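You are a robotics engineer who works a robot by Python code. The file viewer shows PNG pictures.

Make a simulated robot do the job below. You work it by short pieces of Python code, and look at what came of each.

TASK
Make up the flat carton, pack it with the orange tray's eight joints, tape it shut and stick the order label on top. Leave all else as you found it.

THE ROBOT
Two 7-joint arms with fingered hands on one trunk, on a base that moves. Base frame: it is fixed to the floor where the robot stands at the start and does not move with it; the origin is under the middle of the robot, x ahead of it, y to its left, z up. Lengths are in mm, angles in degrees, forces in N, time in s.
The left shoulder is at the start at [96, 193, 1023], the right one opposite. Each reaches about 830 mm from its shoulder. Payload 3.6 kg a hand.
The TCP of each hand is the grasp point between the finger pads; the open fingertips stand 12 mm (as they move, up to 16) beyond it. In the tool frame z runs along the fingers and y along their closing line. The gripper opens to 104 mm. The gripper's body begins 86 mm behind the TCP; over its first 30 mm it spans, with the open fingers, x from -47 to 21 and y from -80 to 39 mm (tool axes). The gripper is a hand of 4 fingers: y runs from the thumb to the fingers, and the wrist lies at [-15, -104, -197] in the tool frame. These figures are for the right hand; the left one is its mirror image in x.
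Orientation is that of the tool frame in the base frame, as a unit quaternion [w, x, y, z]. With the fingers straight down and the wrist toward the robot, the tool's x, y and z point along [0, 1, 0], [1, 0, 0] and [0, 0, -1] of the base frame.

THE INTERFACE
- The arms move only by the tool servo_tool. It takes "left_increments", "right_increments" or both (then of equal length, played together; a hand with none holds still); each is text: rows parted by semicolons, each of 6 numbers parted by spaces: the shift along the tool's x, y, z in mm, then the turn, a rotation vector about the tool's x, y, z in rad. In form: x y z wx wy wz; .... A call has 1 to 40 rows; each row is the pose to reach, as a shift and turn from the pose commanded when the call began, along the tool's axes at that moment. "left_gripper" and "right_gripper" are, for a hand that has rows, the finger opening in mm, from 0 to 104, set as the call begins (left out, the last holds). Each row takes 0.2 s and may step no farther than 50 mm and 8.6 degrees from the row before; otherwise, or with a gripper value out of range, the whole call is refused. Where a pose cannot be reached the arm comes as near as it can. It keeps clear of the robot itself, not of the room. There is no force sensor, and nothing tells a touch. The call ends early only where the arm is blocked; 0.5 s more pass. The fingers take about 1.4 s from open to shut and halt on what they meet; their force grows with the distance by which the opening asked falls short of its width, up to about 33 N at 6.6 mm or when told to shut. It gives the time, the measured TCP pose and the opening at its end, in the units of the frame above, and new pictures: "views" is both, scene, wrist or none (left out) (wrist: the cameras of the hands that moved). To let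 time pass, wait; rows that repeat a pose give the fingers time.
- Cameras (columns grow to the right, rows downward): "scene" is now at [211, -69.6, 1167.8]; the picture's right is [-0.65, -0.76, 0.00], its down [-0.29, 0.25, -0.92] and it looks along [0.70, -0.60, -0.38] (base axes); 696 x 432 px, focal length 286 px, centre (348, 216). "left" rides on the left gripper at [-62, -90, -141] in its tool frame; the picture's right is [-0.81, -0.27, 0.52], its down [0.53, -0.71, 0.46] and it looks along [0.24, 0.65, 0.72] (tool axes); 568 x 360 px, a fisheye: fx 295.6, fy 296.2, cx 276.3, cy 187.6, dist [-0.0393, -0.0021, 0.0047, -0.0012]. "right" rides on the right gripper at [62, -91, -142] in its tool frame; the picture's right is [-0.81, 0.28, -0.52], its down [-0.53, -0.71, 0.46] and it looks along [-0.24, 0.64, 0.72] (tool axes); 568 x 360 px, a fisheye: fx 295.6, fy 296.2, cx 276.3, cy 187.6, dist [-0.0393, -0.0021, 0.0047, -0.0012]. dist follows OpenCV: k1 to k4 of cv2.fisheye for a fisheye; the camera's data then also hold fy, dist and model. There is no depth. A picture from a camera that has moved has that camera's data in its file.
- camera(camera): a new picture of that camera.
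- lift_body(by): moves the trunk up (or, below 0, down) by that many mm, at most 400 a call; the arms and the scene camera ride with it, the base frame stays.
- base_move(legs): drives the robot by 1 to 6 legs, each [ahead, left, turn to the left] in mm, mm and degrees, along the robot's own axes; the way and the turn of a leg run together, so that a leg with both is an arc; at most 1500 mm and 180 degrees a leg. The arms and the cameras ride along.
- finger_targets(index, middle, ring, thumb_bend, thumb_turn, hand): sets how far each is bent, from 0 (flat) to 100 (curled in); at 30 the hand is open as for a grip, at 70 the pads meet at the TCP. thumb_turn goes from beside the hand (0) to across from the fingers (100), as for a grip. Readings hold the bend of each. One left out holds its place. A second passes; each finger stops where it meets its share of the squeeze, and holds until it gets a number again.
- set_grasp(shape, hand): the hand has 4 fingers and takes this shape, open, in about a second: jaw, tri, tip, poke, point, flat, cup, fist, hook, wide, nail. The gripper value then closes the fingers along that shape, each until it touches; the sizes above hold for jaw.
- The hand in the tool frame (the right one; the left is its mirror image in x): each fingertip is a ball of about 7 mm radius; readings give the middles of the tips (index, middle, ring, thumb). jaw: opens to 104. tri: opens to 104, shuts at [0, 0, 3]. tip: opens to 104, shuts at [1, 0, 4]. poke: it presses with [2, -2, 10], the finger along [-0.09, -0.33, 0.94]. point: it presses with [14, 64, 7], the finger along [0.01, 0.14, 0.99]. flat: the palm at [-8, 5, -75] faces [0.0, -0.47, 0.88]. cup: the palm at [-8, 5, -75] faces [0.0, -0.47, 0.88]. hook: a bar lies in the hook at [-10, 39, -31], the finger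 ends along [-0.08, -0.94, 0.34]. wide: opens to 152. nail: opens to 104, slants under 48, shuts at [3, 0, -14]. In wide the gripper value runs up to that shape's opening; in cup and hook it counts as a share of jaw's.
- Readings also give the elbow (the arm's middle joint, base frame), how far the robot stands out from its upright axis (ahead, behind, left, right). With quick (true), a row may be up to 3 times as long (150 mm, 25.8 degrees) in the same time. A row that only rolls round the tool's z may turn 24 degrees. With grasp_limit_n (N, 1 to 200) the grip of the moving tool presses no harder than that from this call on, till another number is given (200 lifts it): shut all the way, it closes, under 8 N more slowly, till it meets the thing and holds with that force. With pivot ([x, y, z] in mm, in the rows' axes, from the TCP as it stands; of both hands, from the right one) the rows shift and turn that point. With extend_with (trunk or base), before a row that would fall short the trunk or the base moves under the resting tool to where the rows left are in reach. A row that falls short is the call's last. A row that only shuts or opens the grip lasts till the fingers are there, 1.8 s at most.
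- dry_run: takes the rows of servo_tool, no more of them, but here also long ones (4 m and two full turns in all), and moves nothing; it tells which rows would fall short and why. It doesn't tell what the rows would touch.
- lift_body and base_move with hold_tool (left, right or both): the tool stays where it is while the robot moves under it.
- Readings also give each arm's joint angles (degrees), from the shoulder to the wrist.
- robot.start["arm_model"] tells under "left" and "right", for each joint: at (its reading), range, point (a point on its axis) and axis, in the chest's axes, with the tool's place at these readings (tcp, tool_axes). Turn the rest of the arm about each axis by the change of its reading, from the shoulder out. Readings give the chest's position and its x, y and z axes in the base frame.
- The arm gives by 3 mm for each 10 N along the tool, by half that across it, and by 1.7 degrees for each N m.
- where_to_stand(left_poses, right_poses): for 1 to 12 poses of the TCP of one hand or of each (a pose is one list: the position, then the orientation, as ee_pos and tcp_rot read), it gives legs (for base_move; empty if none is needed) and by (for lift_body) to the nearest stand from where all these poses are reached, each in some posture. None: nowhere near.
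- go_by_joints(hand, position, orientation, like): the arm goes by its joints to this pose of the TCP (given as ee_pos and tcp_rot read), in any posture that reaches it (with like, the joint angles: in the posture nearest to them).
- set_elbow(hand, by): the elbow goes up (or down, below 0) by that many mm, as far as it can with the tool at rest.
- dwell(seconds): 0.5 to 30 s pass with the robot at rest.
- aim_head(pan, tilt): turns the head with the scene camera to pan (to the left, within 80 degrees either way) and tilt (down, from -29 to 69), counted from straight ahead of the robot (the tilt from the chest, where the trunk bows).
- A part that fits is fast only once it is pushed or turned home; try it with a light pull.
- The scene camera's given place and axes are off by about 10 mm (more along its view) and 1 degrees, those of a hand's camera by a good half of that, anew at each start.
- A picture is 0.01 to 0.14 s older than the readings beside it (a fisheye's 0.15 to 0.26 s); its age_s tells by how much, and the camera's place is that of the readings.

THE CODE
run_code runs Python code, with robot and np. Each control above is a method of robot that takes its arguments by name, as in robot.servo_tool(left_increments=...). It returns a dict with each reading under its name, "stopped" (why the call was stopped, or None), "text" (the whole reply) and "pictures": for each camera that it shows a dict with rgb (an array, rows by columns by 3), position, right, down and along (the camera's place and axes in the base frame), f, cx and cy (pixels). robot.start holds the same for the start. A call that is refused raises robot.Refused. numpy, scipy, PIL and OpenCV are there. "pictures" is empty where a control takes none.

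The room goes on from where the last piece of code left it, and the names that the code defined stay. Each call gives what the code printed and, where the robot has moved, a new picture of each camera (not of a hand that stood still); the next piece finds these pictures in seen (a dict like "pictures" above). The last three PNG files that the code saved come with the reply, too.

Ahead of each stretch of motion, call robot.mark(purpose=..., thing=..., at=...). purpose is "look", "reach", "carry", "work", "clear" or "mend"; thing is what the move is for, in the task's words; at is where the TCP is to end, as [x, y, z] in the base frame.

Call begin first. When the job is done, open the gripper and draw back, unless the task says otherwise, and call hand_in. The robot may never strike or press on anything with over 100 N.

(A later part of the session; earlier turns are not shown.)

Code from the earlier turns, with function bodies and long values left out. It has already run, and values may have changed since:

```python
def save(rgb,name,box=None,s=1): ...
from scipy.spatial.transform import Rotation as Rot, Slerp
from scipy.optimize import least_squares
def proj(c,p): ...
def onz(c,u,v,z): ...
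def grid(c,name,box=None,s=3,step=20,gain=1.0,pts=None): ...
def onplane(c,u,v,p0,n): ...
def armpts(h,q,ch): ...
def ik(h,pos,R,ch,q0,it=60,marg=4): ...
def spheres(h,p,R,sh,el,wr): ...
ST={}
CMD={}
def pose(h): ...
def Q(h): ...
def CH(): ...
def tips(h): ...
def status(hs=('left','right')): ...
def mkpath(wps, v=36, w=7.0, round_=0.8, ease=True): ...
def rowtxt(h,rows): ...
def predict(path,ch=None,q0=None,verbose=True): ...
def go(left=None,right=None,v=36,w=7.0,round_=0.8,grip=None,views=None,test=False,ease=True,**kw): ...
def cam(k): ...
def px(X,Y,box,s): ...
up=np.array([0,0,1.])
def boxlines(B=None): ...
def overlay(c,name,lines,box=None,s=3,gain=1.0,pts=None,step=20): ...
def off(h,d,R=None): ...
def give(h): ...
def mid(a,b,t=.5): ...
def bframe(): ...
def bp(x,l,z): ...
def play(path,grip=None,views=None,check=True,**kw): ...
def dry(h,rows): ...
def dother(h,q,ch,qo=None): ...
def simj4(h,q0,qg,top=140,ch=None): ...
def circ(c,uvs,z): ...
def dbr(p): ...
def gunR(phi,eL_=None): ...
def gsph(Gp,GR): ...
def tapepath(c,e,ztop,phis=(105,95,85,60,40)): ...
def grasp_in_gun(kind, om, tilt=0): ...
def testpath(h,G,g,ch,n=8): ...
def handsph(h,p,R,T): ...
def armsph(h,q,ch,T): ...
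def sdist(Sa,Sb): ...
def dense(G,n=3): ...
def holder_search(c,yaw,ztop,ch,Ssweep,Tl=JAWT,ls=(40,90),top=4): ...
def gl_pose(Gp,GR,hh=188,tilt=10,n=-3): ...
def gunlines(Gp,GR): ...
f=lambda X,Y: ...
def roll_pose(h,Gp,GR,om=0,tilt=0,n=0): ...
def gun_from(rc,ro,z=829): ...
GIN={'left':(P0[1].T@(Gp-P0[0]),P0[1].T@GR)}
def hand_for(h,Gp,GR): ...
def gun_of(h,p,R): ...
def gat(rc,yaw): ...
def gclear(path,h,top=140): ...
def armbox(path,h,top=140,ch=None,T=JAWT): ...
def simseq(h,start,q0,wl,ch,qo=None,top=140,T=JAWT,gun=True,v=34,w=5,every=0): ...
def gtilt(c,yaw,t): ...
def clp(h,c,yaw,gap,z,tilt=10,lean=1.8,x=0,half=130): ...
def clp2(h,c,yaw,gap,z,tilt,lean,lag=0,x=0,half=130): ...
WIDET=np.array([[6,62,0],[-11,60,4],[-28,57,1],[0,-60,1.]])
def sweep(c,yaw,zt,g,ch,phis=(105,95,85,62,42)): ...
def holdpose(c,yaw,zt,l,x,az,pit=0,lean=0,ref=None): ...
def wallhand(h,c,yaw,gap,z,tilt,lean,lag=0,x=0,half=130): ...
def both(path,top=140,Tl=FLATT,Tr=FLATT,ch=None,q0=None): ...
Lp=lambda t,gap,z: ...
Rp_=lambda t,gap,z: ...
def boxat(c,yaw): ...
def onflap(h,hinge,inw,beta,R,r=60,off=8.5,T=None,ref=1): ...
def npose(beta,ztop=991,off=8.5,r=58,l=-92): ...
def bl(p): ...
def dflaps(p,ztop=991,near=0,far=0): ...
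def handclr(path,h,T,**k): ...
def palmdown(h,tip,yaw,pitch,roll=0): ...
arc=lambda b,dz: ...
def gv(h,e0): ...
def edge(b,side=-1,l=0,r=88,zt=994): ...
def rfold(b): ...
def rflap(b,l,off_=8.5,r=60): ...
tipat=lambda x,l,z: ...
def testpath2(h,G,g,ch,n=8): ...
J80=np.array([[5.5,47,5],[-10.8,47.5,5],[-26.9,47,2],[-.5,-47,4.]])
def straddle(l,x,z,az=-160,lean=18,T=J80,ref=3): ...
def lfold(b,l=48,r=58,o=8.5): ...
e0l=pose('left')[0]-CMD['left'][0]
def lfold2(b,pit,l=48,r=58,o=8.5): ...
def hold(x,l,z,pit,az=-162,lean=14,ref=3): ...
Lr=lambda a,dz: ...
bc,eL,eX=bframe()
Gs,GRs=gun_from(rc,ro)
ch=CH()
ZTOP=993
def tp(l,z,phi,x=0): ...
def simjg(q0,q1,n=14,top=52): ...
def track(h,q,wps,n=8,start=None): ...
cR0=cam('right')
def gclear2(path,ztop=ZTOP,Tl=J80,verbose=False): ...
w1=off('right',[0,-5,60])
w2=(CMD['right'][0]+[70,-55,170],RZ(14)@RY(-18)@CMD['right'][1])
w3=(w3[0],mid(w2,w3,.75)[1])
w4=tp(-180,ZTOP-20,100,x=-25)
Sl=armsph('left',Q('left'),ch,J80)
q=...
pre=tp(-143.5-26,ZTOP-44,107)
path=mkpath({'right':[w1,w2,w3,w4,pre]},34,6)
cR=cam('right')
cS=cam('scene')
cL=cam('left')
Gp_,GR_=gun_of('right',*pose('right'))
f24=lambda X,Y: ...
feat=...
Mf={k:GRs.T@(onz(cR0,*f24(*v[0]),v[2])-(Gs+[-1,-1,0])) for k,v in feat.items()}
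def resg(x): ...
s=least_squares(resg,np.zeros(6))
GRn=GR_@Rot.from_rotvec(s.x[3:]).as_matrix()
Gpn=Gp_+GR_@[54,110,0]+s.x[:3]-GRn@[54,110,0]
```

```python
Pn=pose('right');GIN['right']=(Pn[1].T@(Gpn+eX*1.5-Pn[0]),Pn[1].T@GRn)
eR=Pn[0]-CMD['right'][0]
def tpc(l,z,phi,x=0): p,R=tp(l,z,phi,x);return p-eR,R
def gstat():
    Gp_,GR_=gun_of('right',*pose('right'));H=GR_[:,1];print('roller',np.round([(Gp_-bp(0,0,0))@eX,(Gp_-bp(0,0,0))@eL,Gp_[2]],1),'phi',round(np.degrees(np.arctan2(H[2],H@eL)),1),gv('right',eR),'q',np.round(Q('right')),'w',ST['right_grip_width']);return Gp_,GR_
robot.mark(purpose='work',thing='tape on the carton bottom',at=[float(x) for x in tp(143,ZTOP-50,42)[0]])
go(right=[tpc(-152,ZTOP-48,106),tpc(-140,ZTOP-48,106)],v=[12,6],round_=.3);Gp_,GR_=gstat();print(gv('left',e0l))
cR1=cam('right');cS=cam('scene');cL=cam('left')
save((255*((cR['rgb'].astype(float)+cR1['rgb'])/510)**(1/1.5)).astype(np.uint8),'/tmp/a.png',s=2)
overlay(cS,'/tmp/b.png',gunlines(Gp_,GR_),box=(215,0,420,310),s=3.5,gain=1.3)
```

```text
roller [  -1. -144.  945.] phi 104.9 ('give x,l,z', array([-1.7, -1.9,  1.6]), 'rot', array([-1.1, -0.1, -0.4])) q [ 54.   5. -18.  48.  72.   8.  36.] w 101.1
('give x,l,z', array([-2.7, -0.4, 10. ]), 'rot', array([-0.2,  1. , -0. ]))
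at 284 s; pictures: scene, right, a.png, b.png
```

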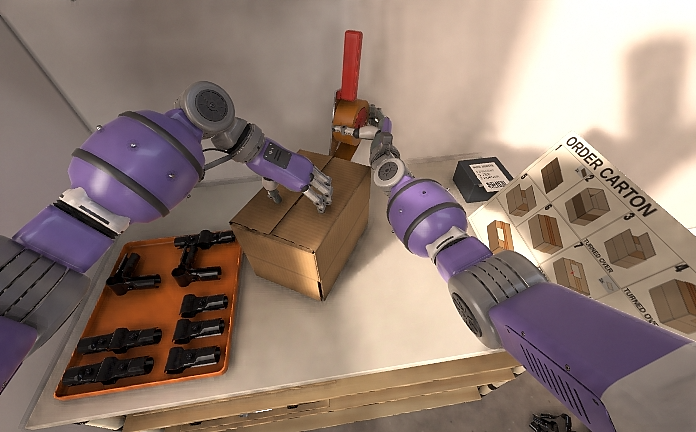

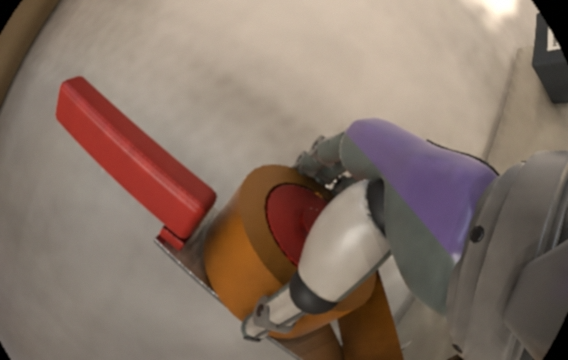

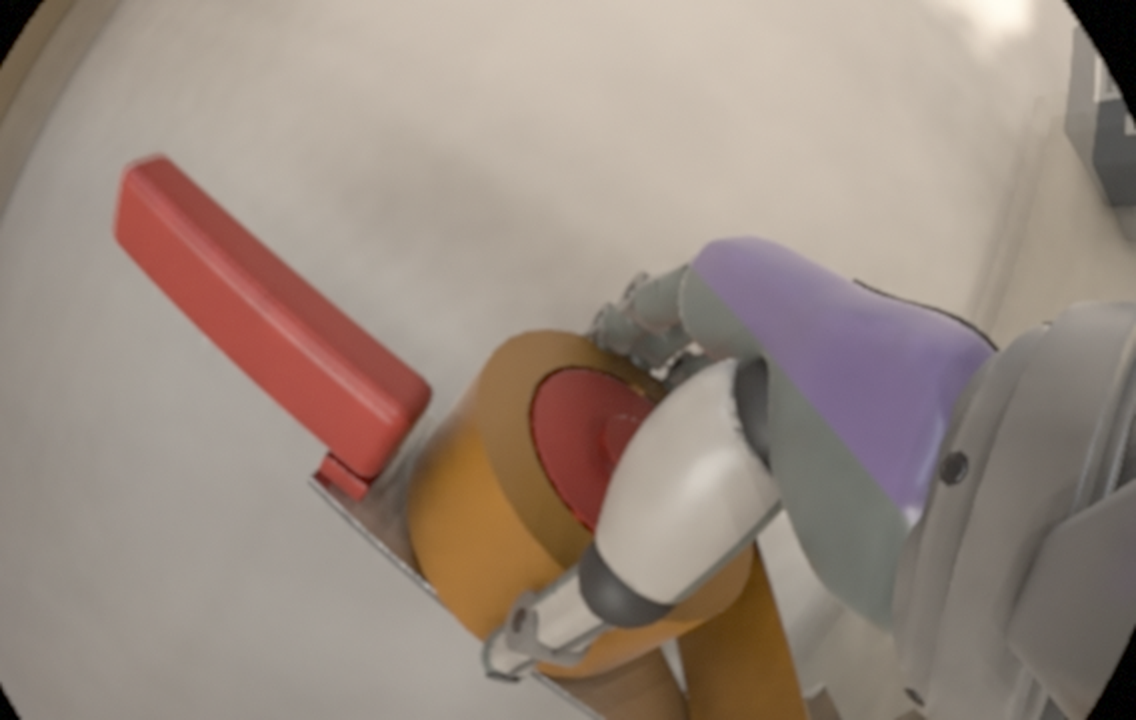

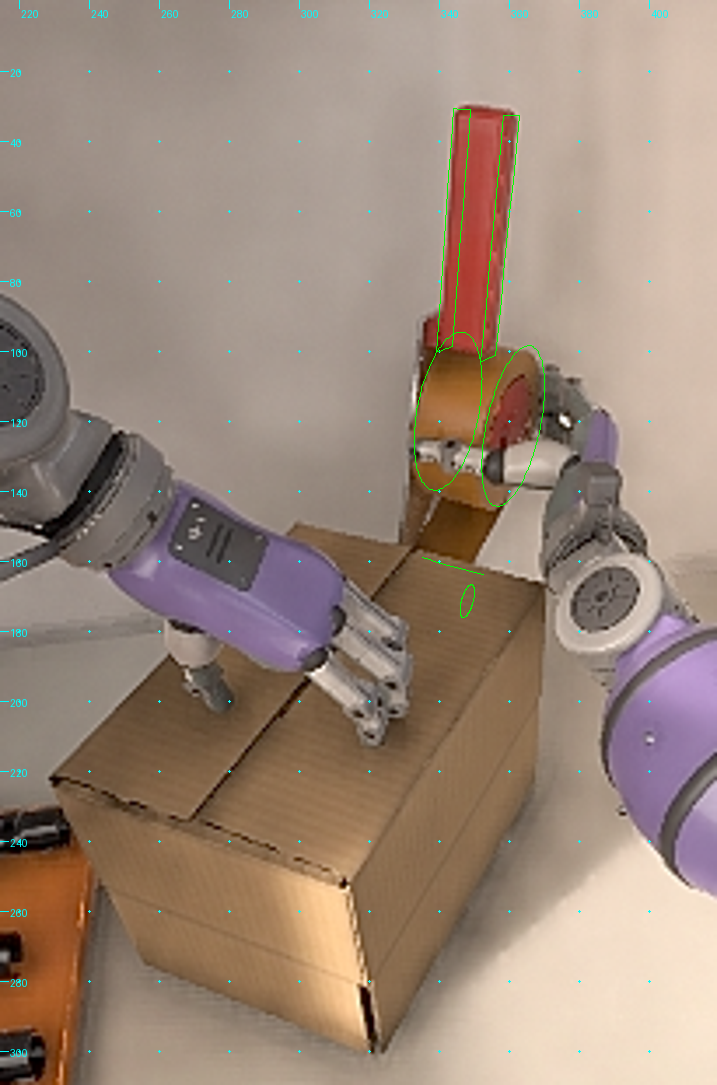

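```python
wr=[tpc(-140,ZTOP-25,104),tpc(-140,ZTOP-3,101),tpc(-137,ZTOP+6.5,99),tpc(-128,ZTOP+10.5,97),tpc(-95,ZTOP+10,93)]
path=go(right=wr,v=[9,9,5,5,8],round_=.15,test=True);print(gclear2(path))
play(path);Gp_,GR_=gstat();print(gv('left',e0l))
cR2=cam('right');cS=cam('scene');cL=cam('left')
save((255*((cR['rgb'].astype(float)+cR2['rgb'])/510)**(1/1.5)).astype(np.uint8),'/tmp/a.png',s=2)
overlay(cS,'/tmp/b.png',gunlines(Gp_,GR_),box=(215,0,420,310),s=3.5,gain=1.3)
grid(cL,'/tmp/c.png',box=(60,160,300,360),s=4,gain=1.6)
```

```text
pred right 19 rows err 0.4 marg 12 q [ 41. -11.   4.  75.  58.  -5.  16.] {}
dry: every row is in reach
right fingertips at the last pose, as now bent (base frame): [[839.0, -192.0, 1136.0], [845.0, -192.0, 1120.0], [844.0, -194.0, 1102.0], [767.0, -104.0, 1106.0]]
{'gbox': (-11, 10), 'gcard': (356, 0), 'gtab': (127, 0), 'gwall': (57, 0), 'gleft': (90, 18), 'aleft': (48, 18), 'abox': (0, 0)}
roller [   1.6  -95.8 1003.9] phi 93.1 ('give x,l,z', array([ 0.2, -1. ,  0.8]), 'rot', array([ 0.1, -0.5, -0.3])) q [41. -8.  0. 75. 34. -3. 44.] w 100.3
('give x,l,z', array([-2.4,  0.7,  8.3]), 'rot', array([-0.5,  1.6, -0.1]))
at 288 s; pictures: scene, right, a.png, b.png, c.png
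```

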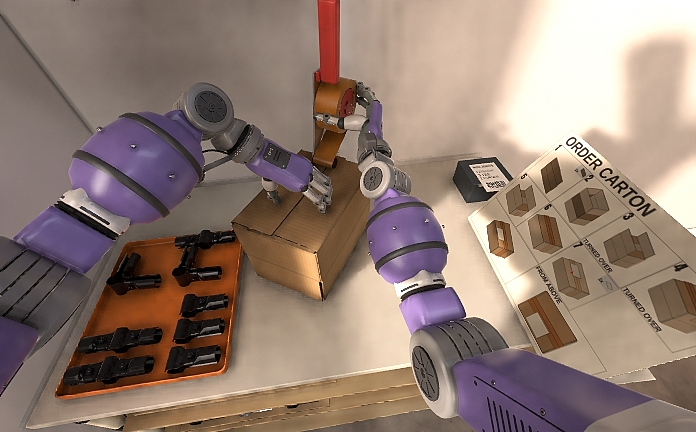

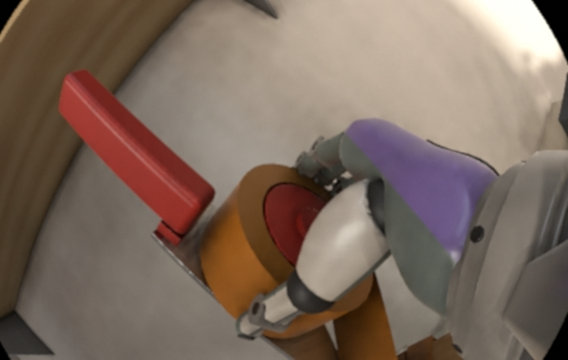

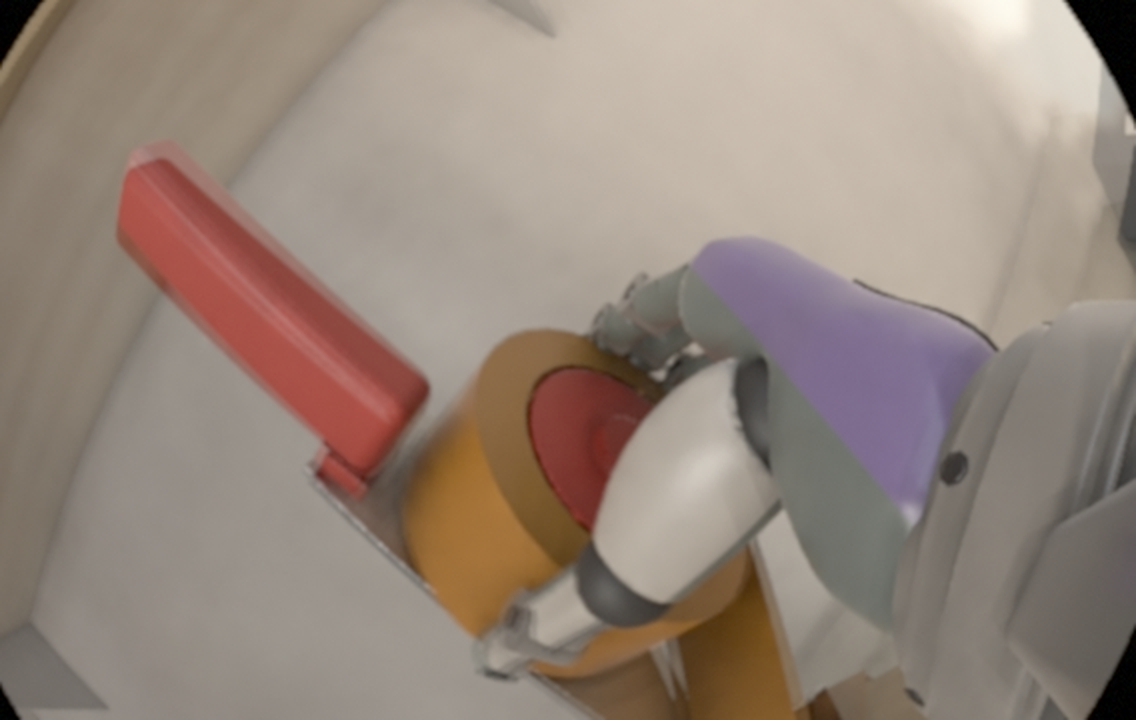

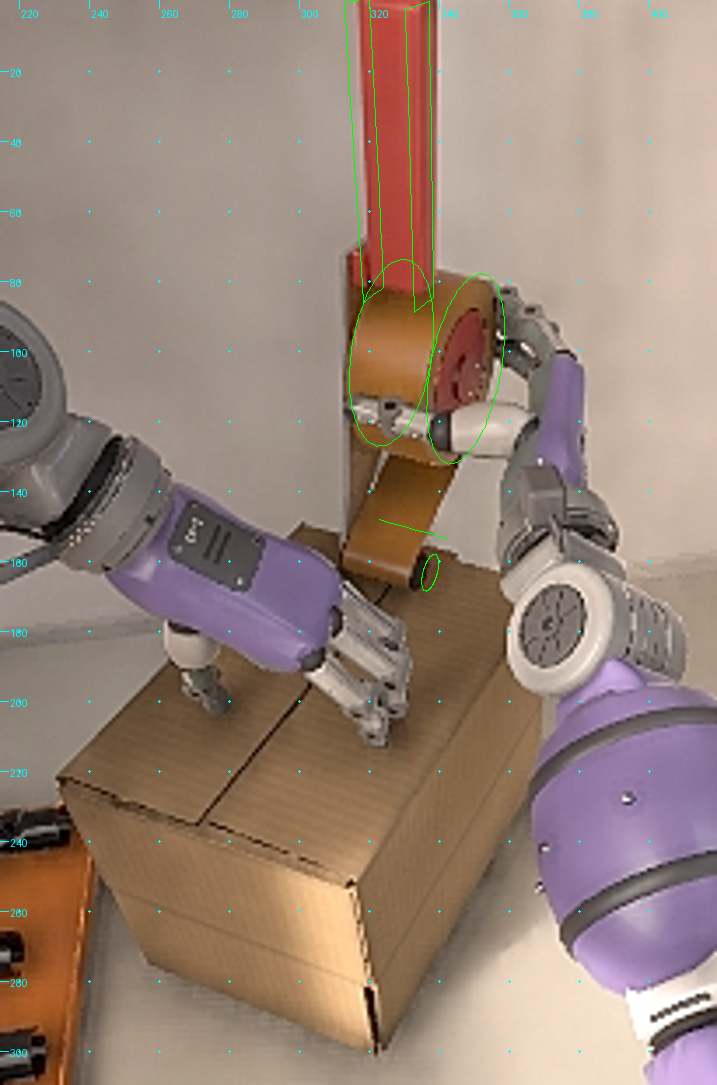

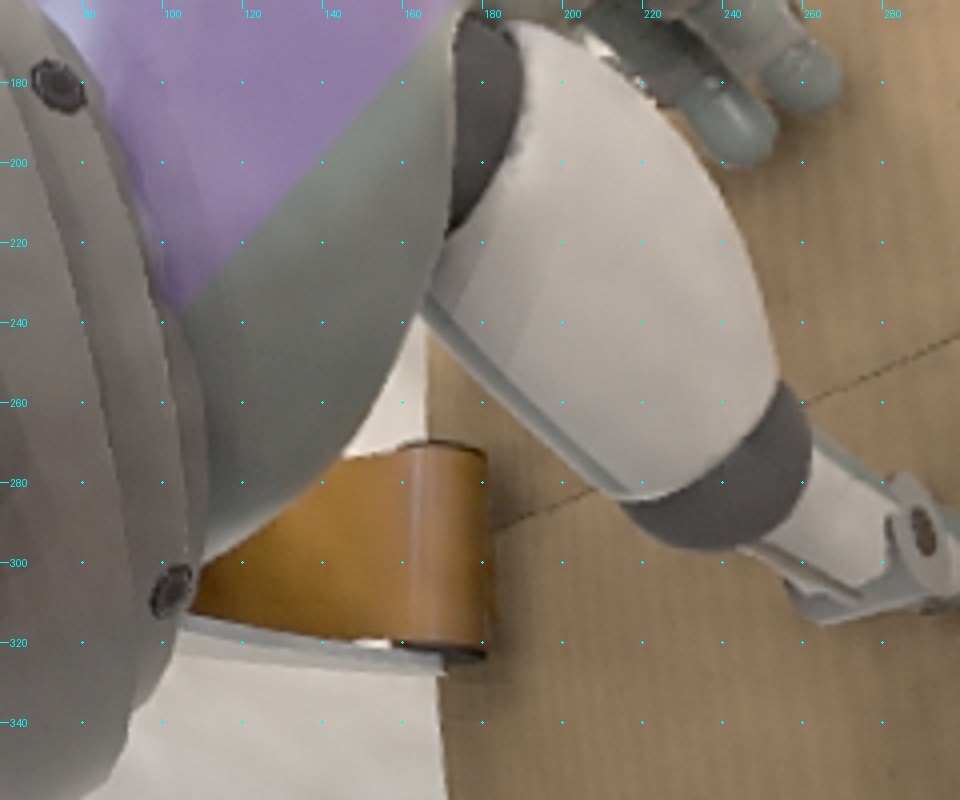

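```python
grid(cS,'/tmp/b.png',box=(295,125,365,185),s=14,gain=1.4,step=10)
grid(cL,'/tmp/c.png',box=(140,255,210,335),s=12,gain=1.5,step=10)
grid(cR2,'/tmp/a.png',box=(320,270,480,360),s=7,gain=1.5,step=10)
```

```text
at 288 s; pictures: b.png, c.png, a.png
```

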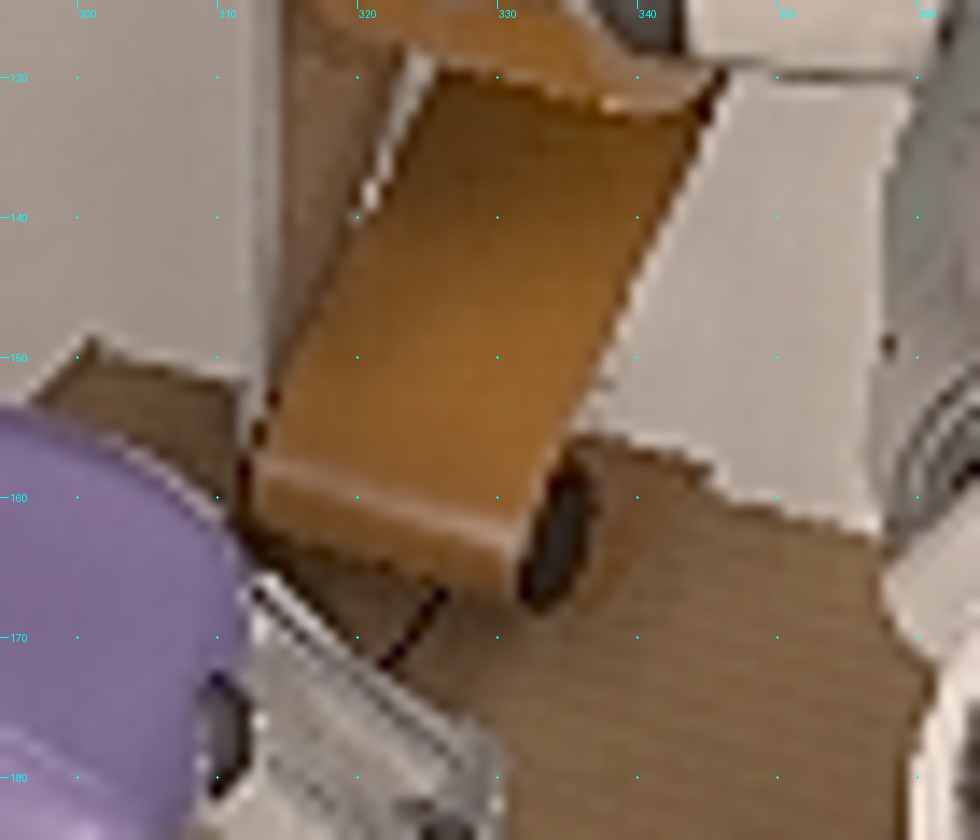

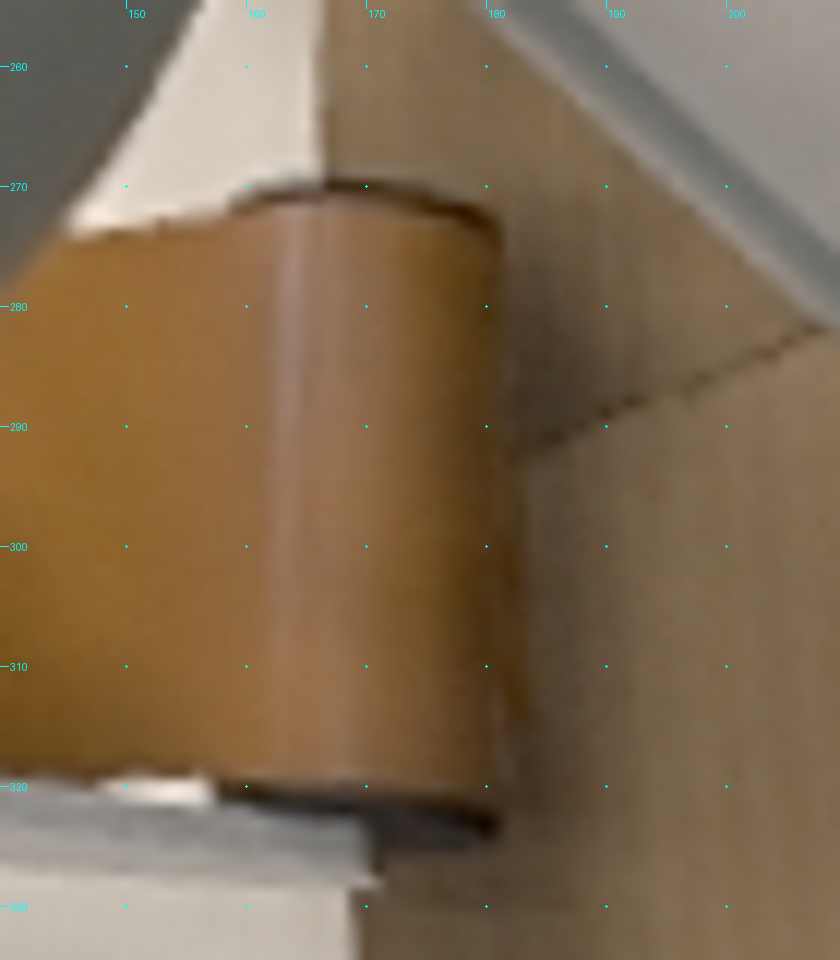

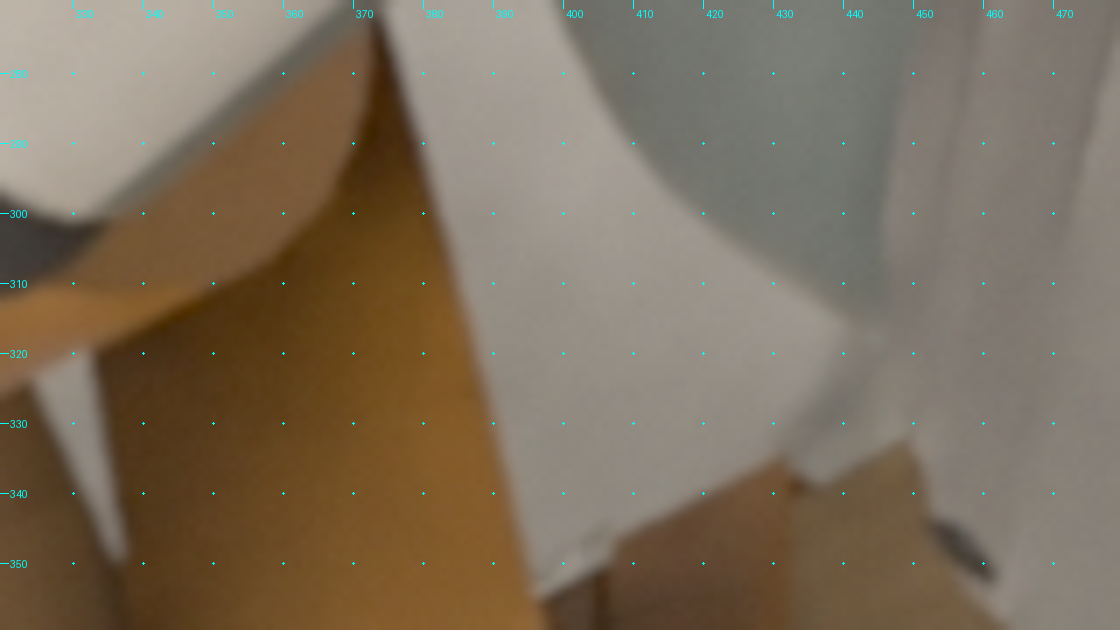

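```python
Pn=pose('right');Gp_,GR_=gun_of('right',*Pn);c_=Gp_+GR_@[54,110,0];GRn=GR_@Rot.from_rotvec(np.radians([2.2,0,0])).as_matrix();Gpn=c_-GRn@[54,110,0]
print(bl(Gp_),bl(Gpn));GIN['right']=(Pn[1].T@(Gpn-Pn[0]),Pn[1].T@GRn)
go(right=[tpc(-75,ZTOP+9,91,x=2),tpc(-48,ZTOP+9,89,x=1)],v=9);gstat();print(gv('left',e0l))
ZR=ZTOP+9
rest=[tpc(0,ZR,85),tpc(70,ZR,74),tpc(122,ZR,62),tpc(135,ZR-3,57),tpc(140,ZR-13,52),tpc(140.5,ZTOP-25,45),tpc(140.5,ZTOP-52,40)]
pr_=mkpath({'right':rest},9,3,.15)
for az,lean,l in ((-167,14,70),(-155,10,70),(-155,0,60),(-145,5,60),(-167,5,50)):
    pa=hold(62,l,998,0,az,lean,ref=0);q,e=ik('left',*pa,CH(),Q('left'));best=[]
    Sl=armsph('left',q,CH(),J80);qq=Q('right');d=(999,)
    for i,(p,R) in enumerate(pr_['right']):
        qq,e2=ik('right',p,R,CH(),qq,it=20,marg=1);d=min(d,sdist(armsph('right',qq,CH(),WIDET)+gsph(*gun_of('right',p,R)),Sl)+(i,))
    print(az,lean,l,round(e),np.round(q),np.round(armpts('left',q,CH())[3]),d)
predict(pr_);print(robot.dry_run(right_increments=rowtxt('right',pr_['right'][:40]))['text'][:300])
```

```text
[   2.  -96. 1004.] [   6.  -96. 1004.]
roller [   2.   -48.5 1003.6] phi 89.0 ('give x,l,z', array([-0.3, -0.4,  1.6]), 'rot', array([-0. , -0.5, -0.4])) q [ 33. -12.  -2.  86.  13.  -5.  57.] w 100.2
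('give x,l,z', array([-3.5,  1.4,  9.3]), 'rot', array([-0.4,  1.7, -0. ]))
-167 14 70 0 [  80.   25.  -53.   51.   95.  -87. -100.] [ 406.  243. 1187.] (21, 'gun', 'fing', 18)
-155 10 70 0 [ 77.  29. -52.  60.  93. -82. -83.] [ 394.  263. 1178.] (20, 'gun', 'fing', 17)
-155 0 60 0 [ 85.  18. -56.  35.  94. -91. -89.] [ 426.  204. 1210.] (7, 'gun', 'fore', 33)
-145 5 60 0 [ 77.  29. -52.  60.  91. -80. -71.] [ 394.  261. 1177.] (20, 'gun', 'fing', 16)
-167 5 50 6 [  94.    5.  -58.    6.   93.  -94. -116.] [ 443.  131. 1252.] (-40, 'gun', 'fore', 29)
pred right 40 rows err 0.3 marg 7 q [  8. -10. -27.  81. -10.  53.  35.] {'table': (51, 'fore', 39)}
every row is in reach
right fingertips at the last pose, as now bent (base frame): [[524.0, 35.0, 1108.0], [538.0, 29.0, 1101.0], [549.0, 18.0, 1092.0], [507.0, 83.0, 1002.0]]
at 290 s; pictures: scene, right
```

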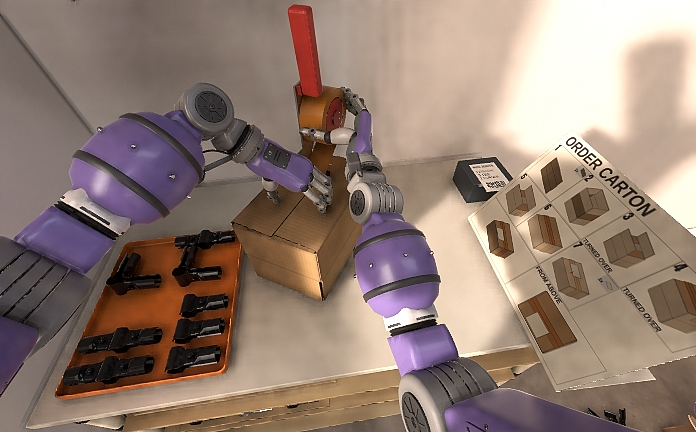

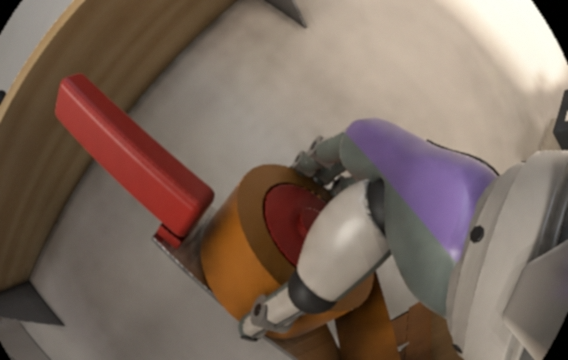

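```python
pa=hold(63,66,994.5,0,-152,9,ref=0)
l1=off('left',up*24+eL*4);l2=(pa[0]+up*22,pa[1])
path=go(left=[l1,mid(l1,l2,.5),l2,pa],v=[12,26,26,9],round_=.5,test=True)
Sg=armsph('right',Q('right'),CH(),WIDET)+gsph(*gun_of('right',*pose('right')));print([sdist(handsph('left',p,R,J80)+spheres('left',p,R,p,p,p)[-4:],Sg)[0] for p,R in path['left']])
play(path);print(gv('left',e0l),[bl(t).tolist() for t in tips('left')]);gstat()
cS=cam('scene');cL=cam('left');grid(cS,'/tmp/b.png',box=(215,60,420,310),s=4,gain=1.3)
```

```text
pred left 12 rows err 0.3 marg 33 q [ 76.  29. -52.  60.  92. -81. -80.] {}
dry: every row is in reach
left fingertips at the last pose, as now bent (base frame): [[663.0, 32.0, 998.0], [680.0, 30.0, 1000.0], [696.0, 27.0, 1007.0], [681.0, 126.0, 999.0]]
[25, 24, 24, 41, 52, 57, 66, 81, 87, 86, 85, 85]
('give x,l,z', array([1.7, 0.5, 3.6]), 'rot', array([-0.3,  0.1, -0. ])) [[65.0, 66.0, 1002.0], [73.0, 52.0, 1004.0], [81.0, 37.0, 1011.0], [152.0, 106.0, 1004.0]]
roller [   0.9  -48.6 1002.1] phi 89.1 ('give x,l,z', array([-1.4, -0.9, -0.1]), 'rot', array([ 0.1, -0.5, -0.2])) q [ 33. -12.  -2.  86.  13.  -5.  57.] w 100.7
at 293 s; pictures: scene, left, b.png
```

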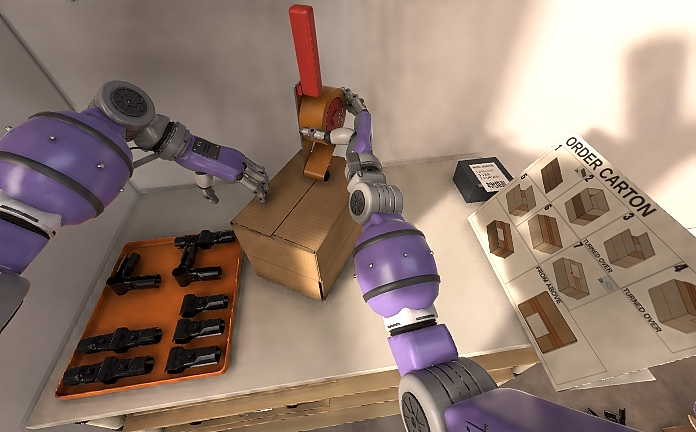

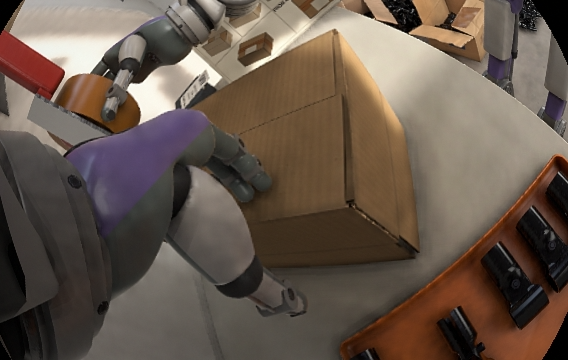

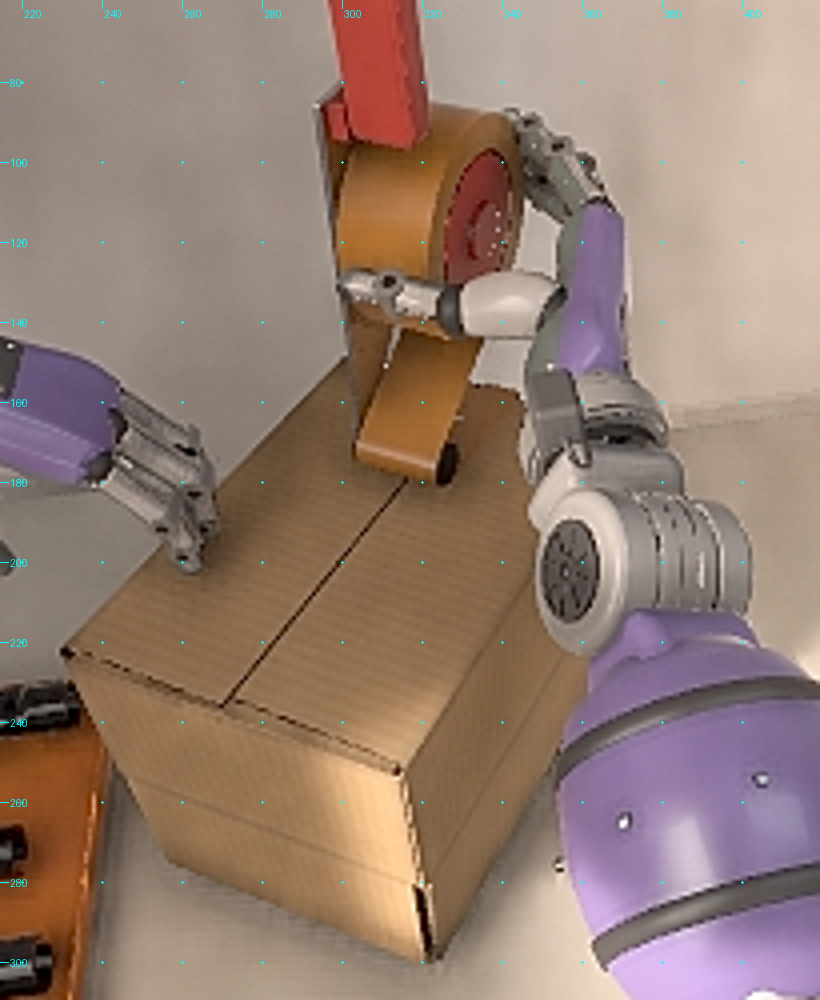

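```python
ZR=ZTOP+7.5
path=go(right=[tpc(-35,ZR,88),tpc(0,ZR,84),tpc(70,ZR,73),tpc(116,ZR,63)],v=11,round_=.3,test=True);print(gclear2(path))
play(path);Gp_,GR_=gstat();print(gv('left',e0l))
cS=cam('scene');overlay(cS,'/tmp/b.png',gunlines(Gp_,GR_),box=(150,60,420,330),s=4,gain=1.3)
cL=cam('left');overlay(cL,'/tmp/a.png',gunlines(Gp_,GR_),s=2.4,gain=1.3)
```

```text
pred right 23 rows err 0.2 marg 7 q [  7. -15. -23. 101.  -1.  22.  43.] {}
dry: every row is in reach
right fingertips at the last pose, as now bent (base frame): [[600.0, -20.0, 1170.0], [611.0, -24.0, 1158.0], [618.0, -32.0, 1145.0], [551.0, 51.0, 1090.0]]
{'gbox': (-12, 7), 'gcard': (420, 0), 'gtab': (180, 7), 'gwall': (159, 0), 'gleft': (22, 14), 'aleft': (44, 12), 'abox': (24, 15)}
roller [  -0.3  112.7 1002.6] phi 61.7 ('give x,l,z', array([-2.1, -0.4,  1.7]), 'rot', array([-1.3, -0.8, -0.1])) q [  30.   13.  -56.  101. -104.  -48.  169.] w 100.7
('give x,l,z', array([1.3, 0.1, 3.6]), 'rot', array([-0.3,  0.2,  0.1]))
at 300 s; pictures: scene, right, b.png, a.png
```

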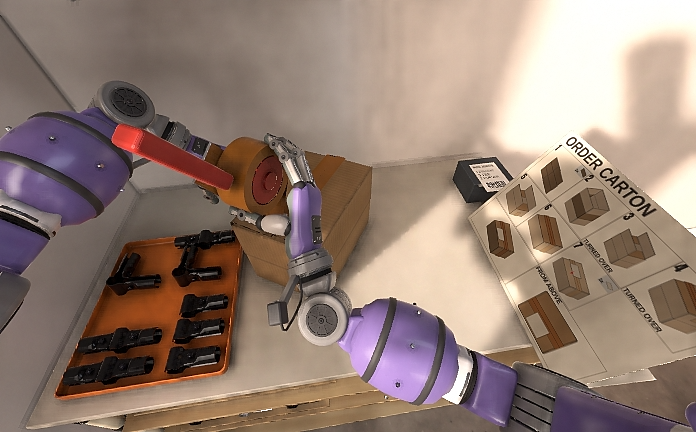

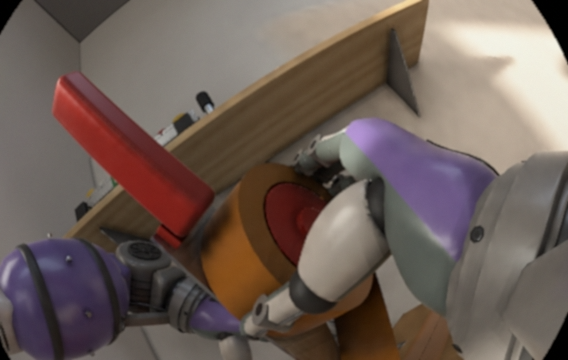

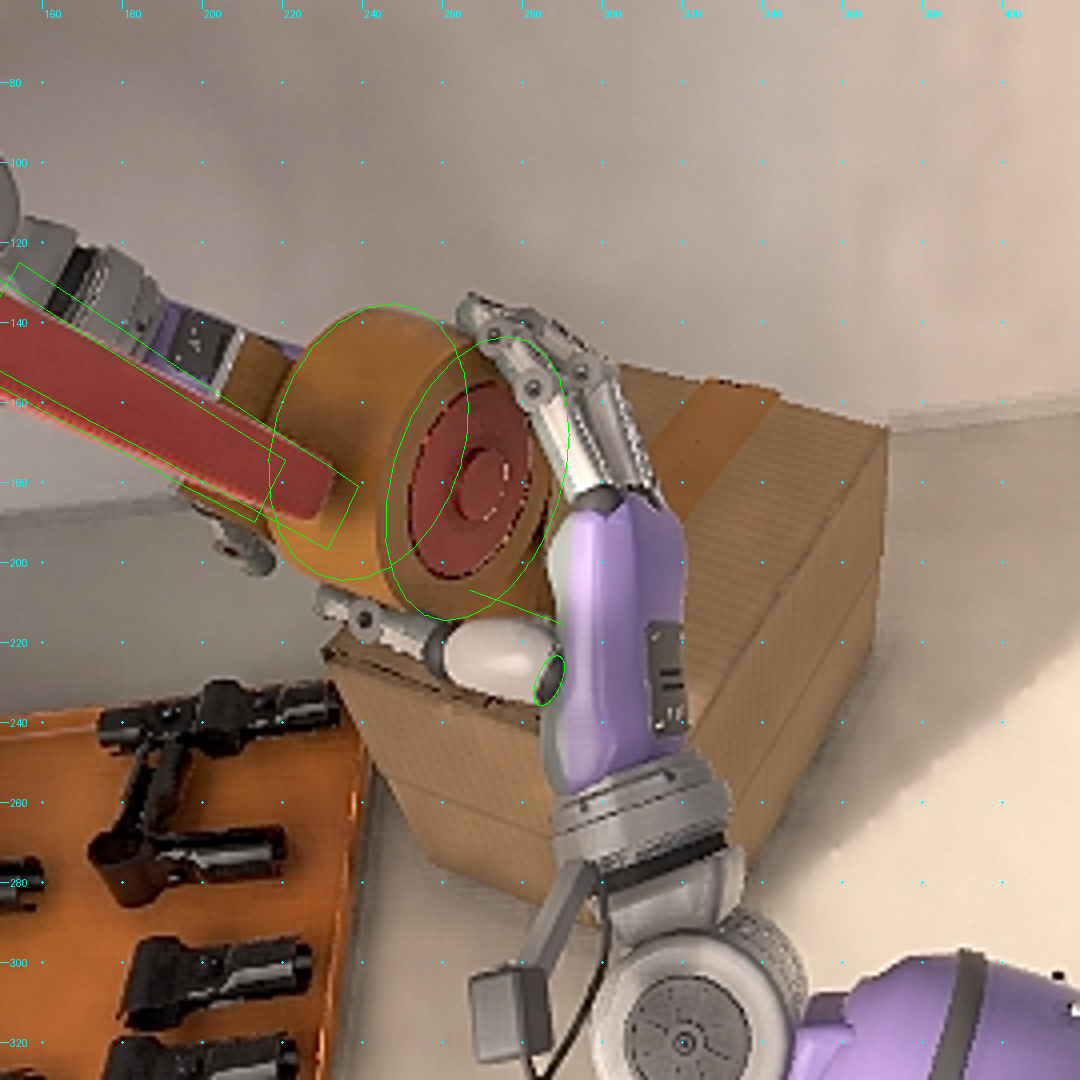

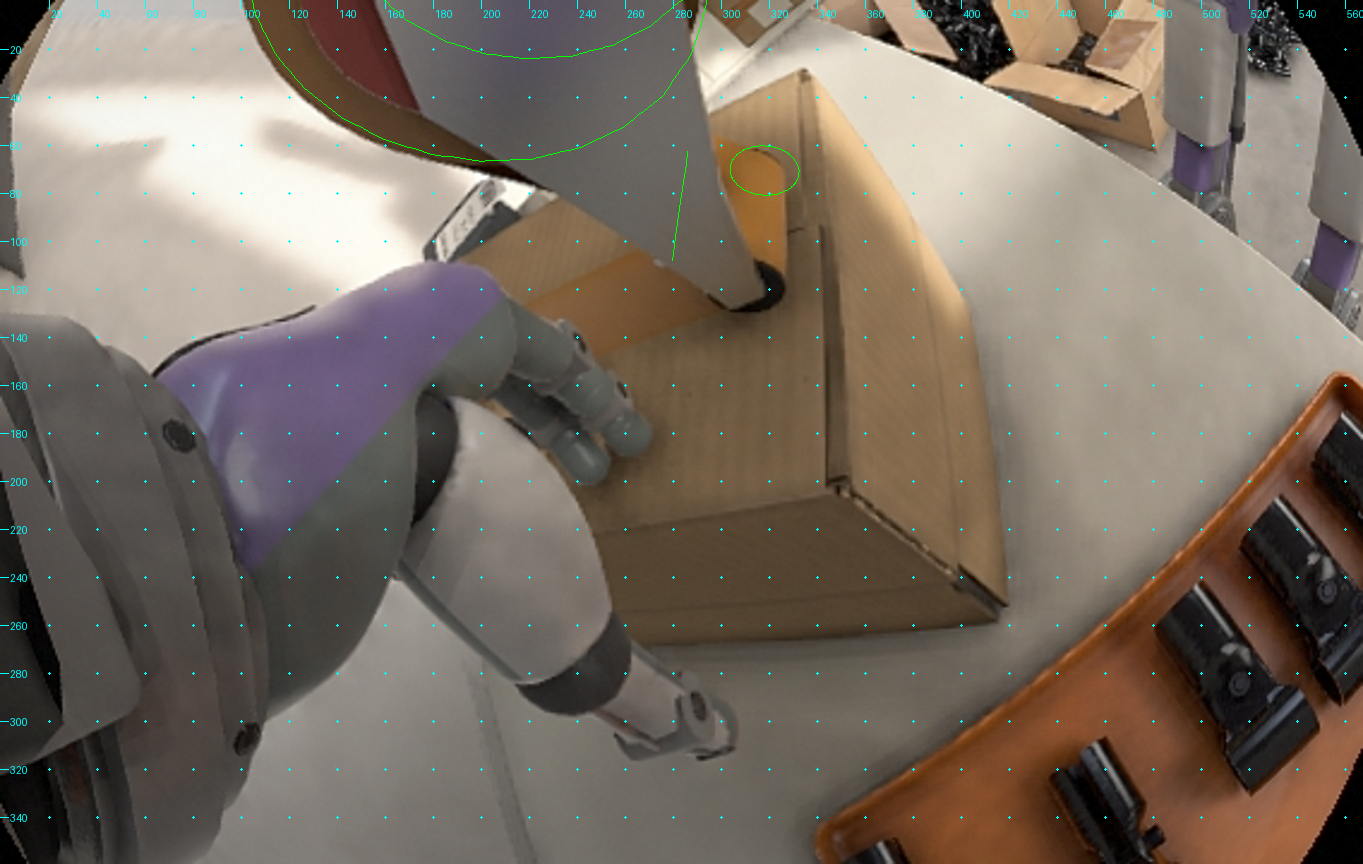

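```python
grid(cL,'/tmp/a.png',box=(255,35,375,145),s=9,gain=1.4,step=10,pts=[Gp_+GR_[:,2]*n for n in(25,-25)])
wr=[tpc(128,ZR,58),tpc(138,ZR-3.5,53),tpc(142,ZR-13,48),tpc(142,ZTOP-25,44),tpc(142,ZTOP-52,40)]
path=go(right=wr,v=[8,5,5,8,8],w=3,round_=.15,test=True);print(gclear2(path))
```

```text
pred right 21 rows err 0.3 marg 1 q [  42.   14.  -85.   81. -116.  -75.  171.] {'table': (51, 'fore', 20)}
dry: every row is in reach
right fingertips at the last pose, as now bent (base frame): [[522.0, 36.0, 1109.0], [536.0, 30.0, 1103.0], [546.0, 18.0, 1094.0], [505.0, 84.0, 1002.0]]
{'gbox': (-12, 4), 'gcard': (492, 20), 'gtab': (121, 20), 'gwall': (341, 0), 'gleft': (39, 0), 'aleft': (84, 1), 'abox': (41, 0)}
at 300 s; pictures: scene, a.png
```

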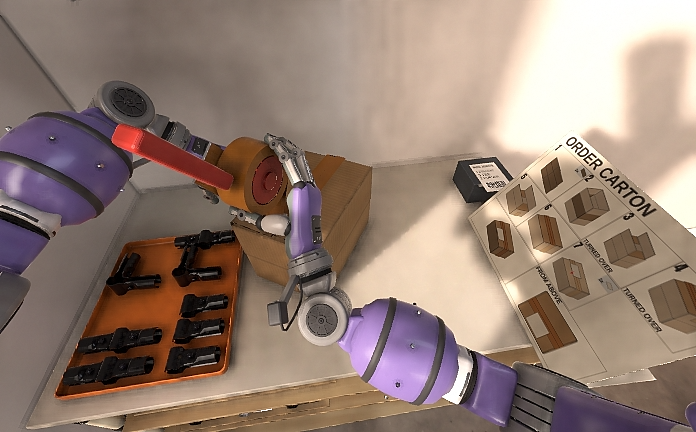

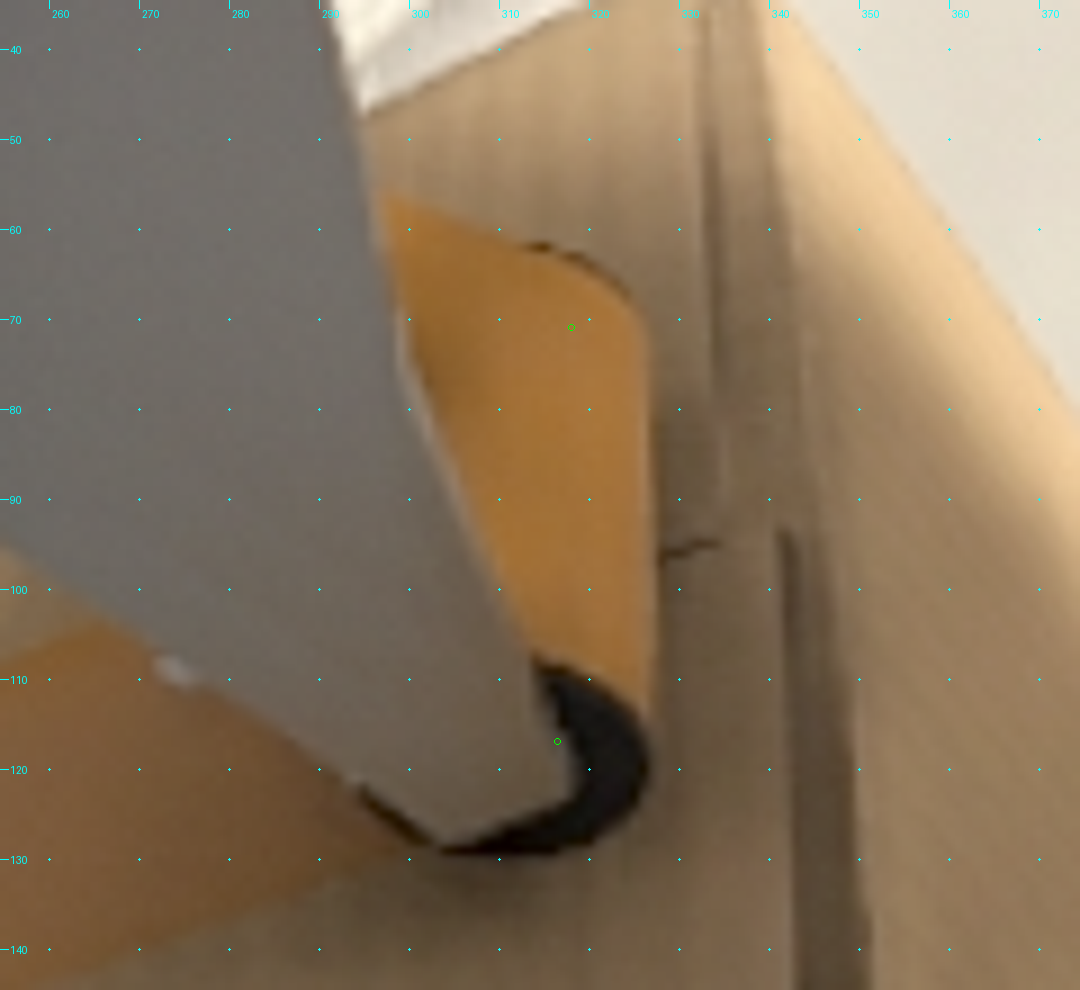

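```python
print('wall edge',bl(onz(cL,*px(812,500,(255,35),9),990)),'roller far end',bl(onplane(cL,310.5,118.5,bp(25,0,0),eX)))
wr=[tpc(134,ZR,58),tpc(143,ZR-4.5,53),tpc(145.5,ZR-16,48),tpc(144.5,ZTOP-30,44),tpc(144.5,ZTOP-58,41)]
lp=off('left',-up*2)
path=go(left=[lp]*5,right=wr,v=[8,5,5,8,8],w=3,round_=.15)
Gp_,GR_=gstat();print(gv('left',e0l))
cS=cam('scene');overlay(cS,'/tmp/b.png',gunlines(Gp_,GR_)+boxlines(),box=(130,110,400,380),s=4,gain=1.3)
cL=cam('left');overlay(cL,'/tmp/a.png',gunlines(Gp_,GR_),box=(200,0,480,280),s=4,gain=1.3)
```

```text
wall edge [ -5. 130. 990.] roller far end [  25.  108. 1004.]
roller [  1.1 142.8 931.4] phi 40.8 ('give x,l,z', array([ 0.6, -1.4, -3.8]), 'rot', array([-0.2, -0.1,  0.2])) q [  40.   13.  -82.   80. -118.  -73.  173.] w 101.4
('give x,l,z', array([-0.4,  0.3,  6.1]), 'rot', array([-0.6,  0.6,  0. ]))
at 305 s; pictures: scene, right, b.png, a.png
```

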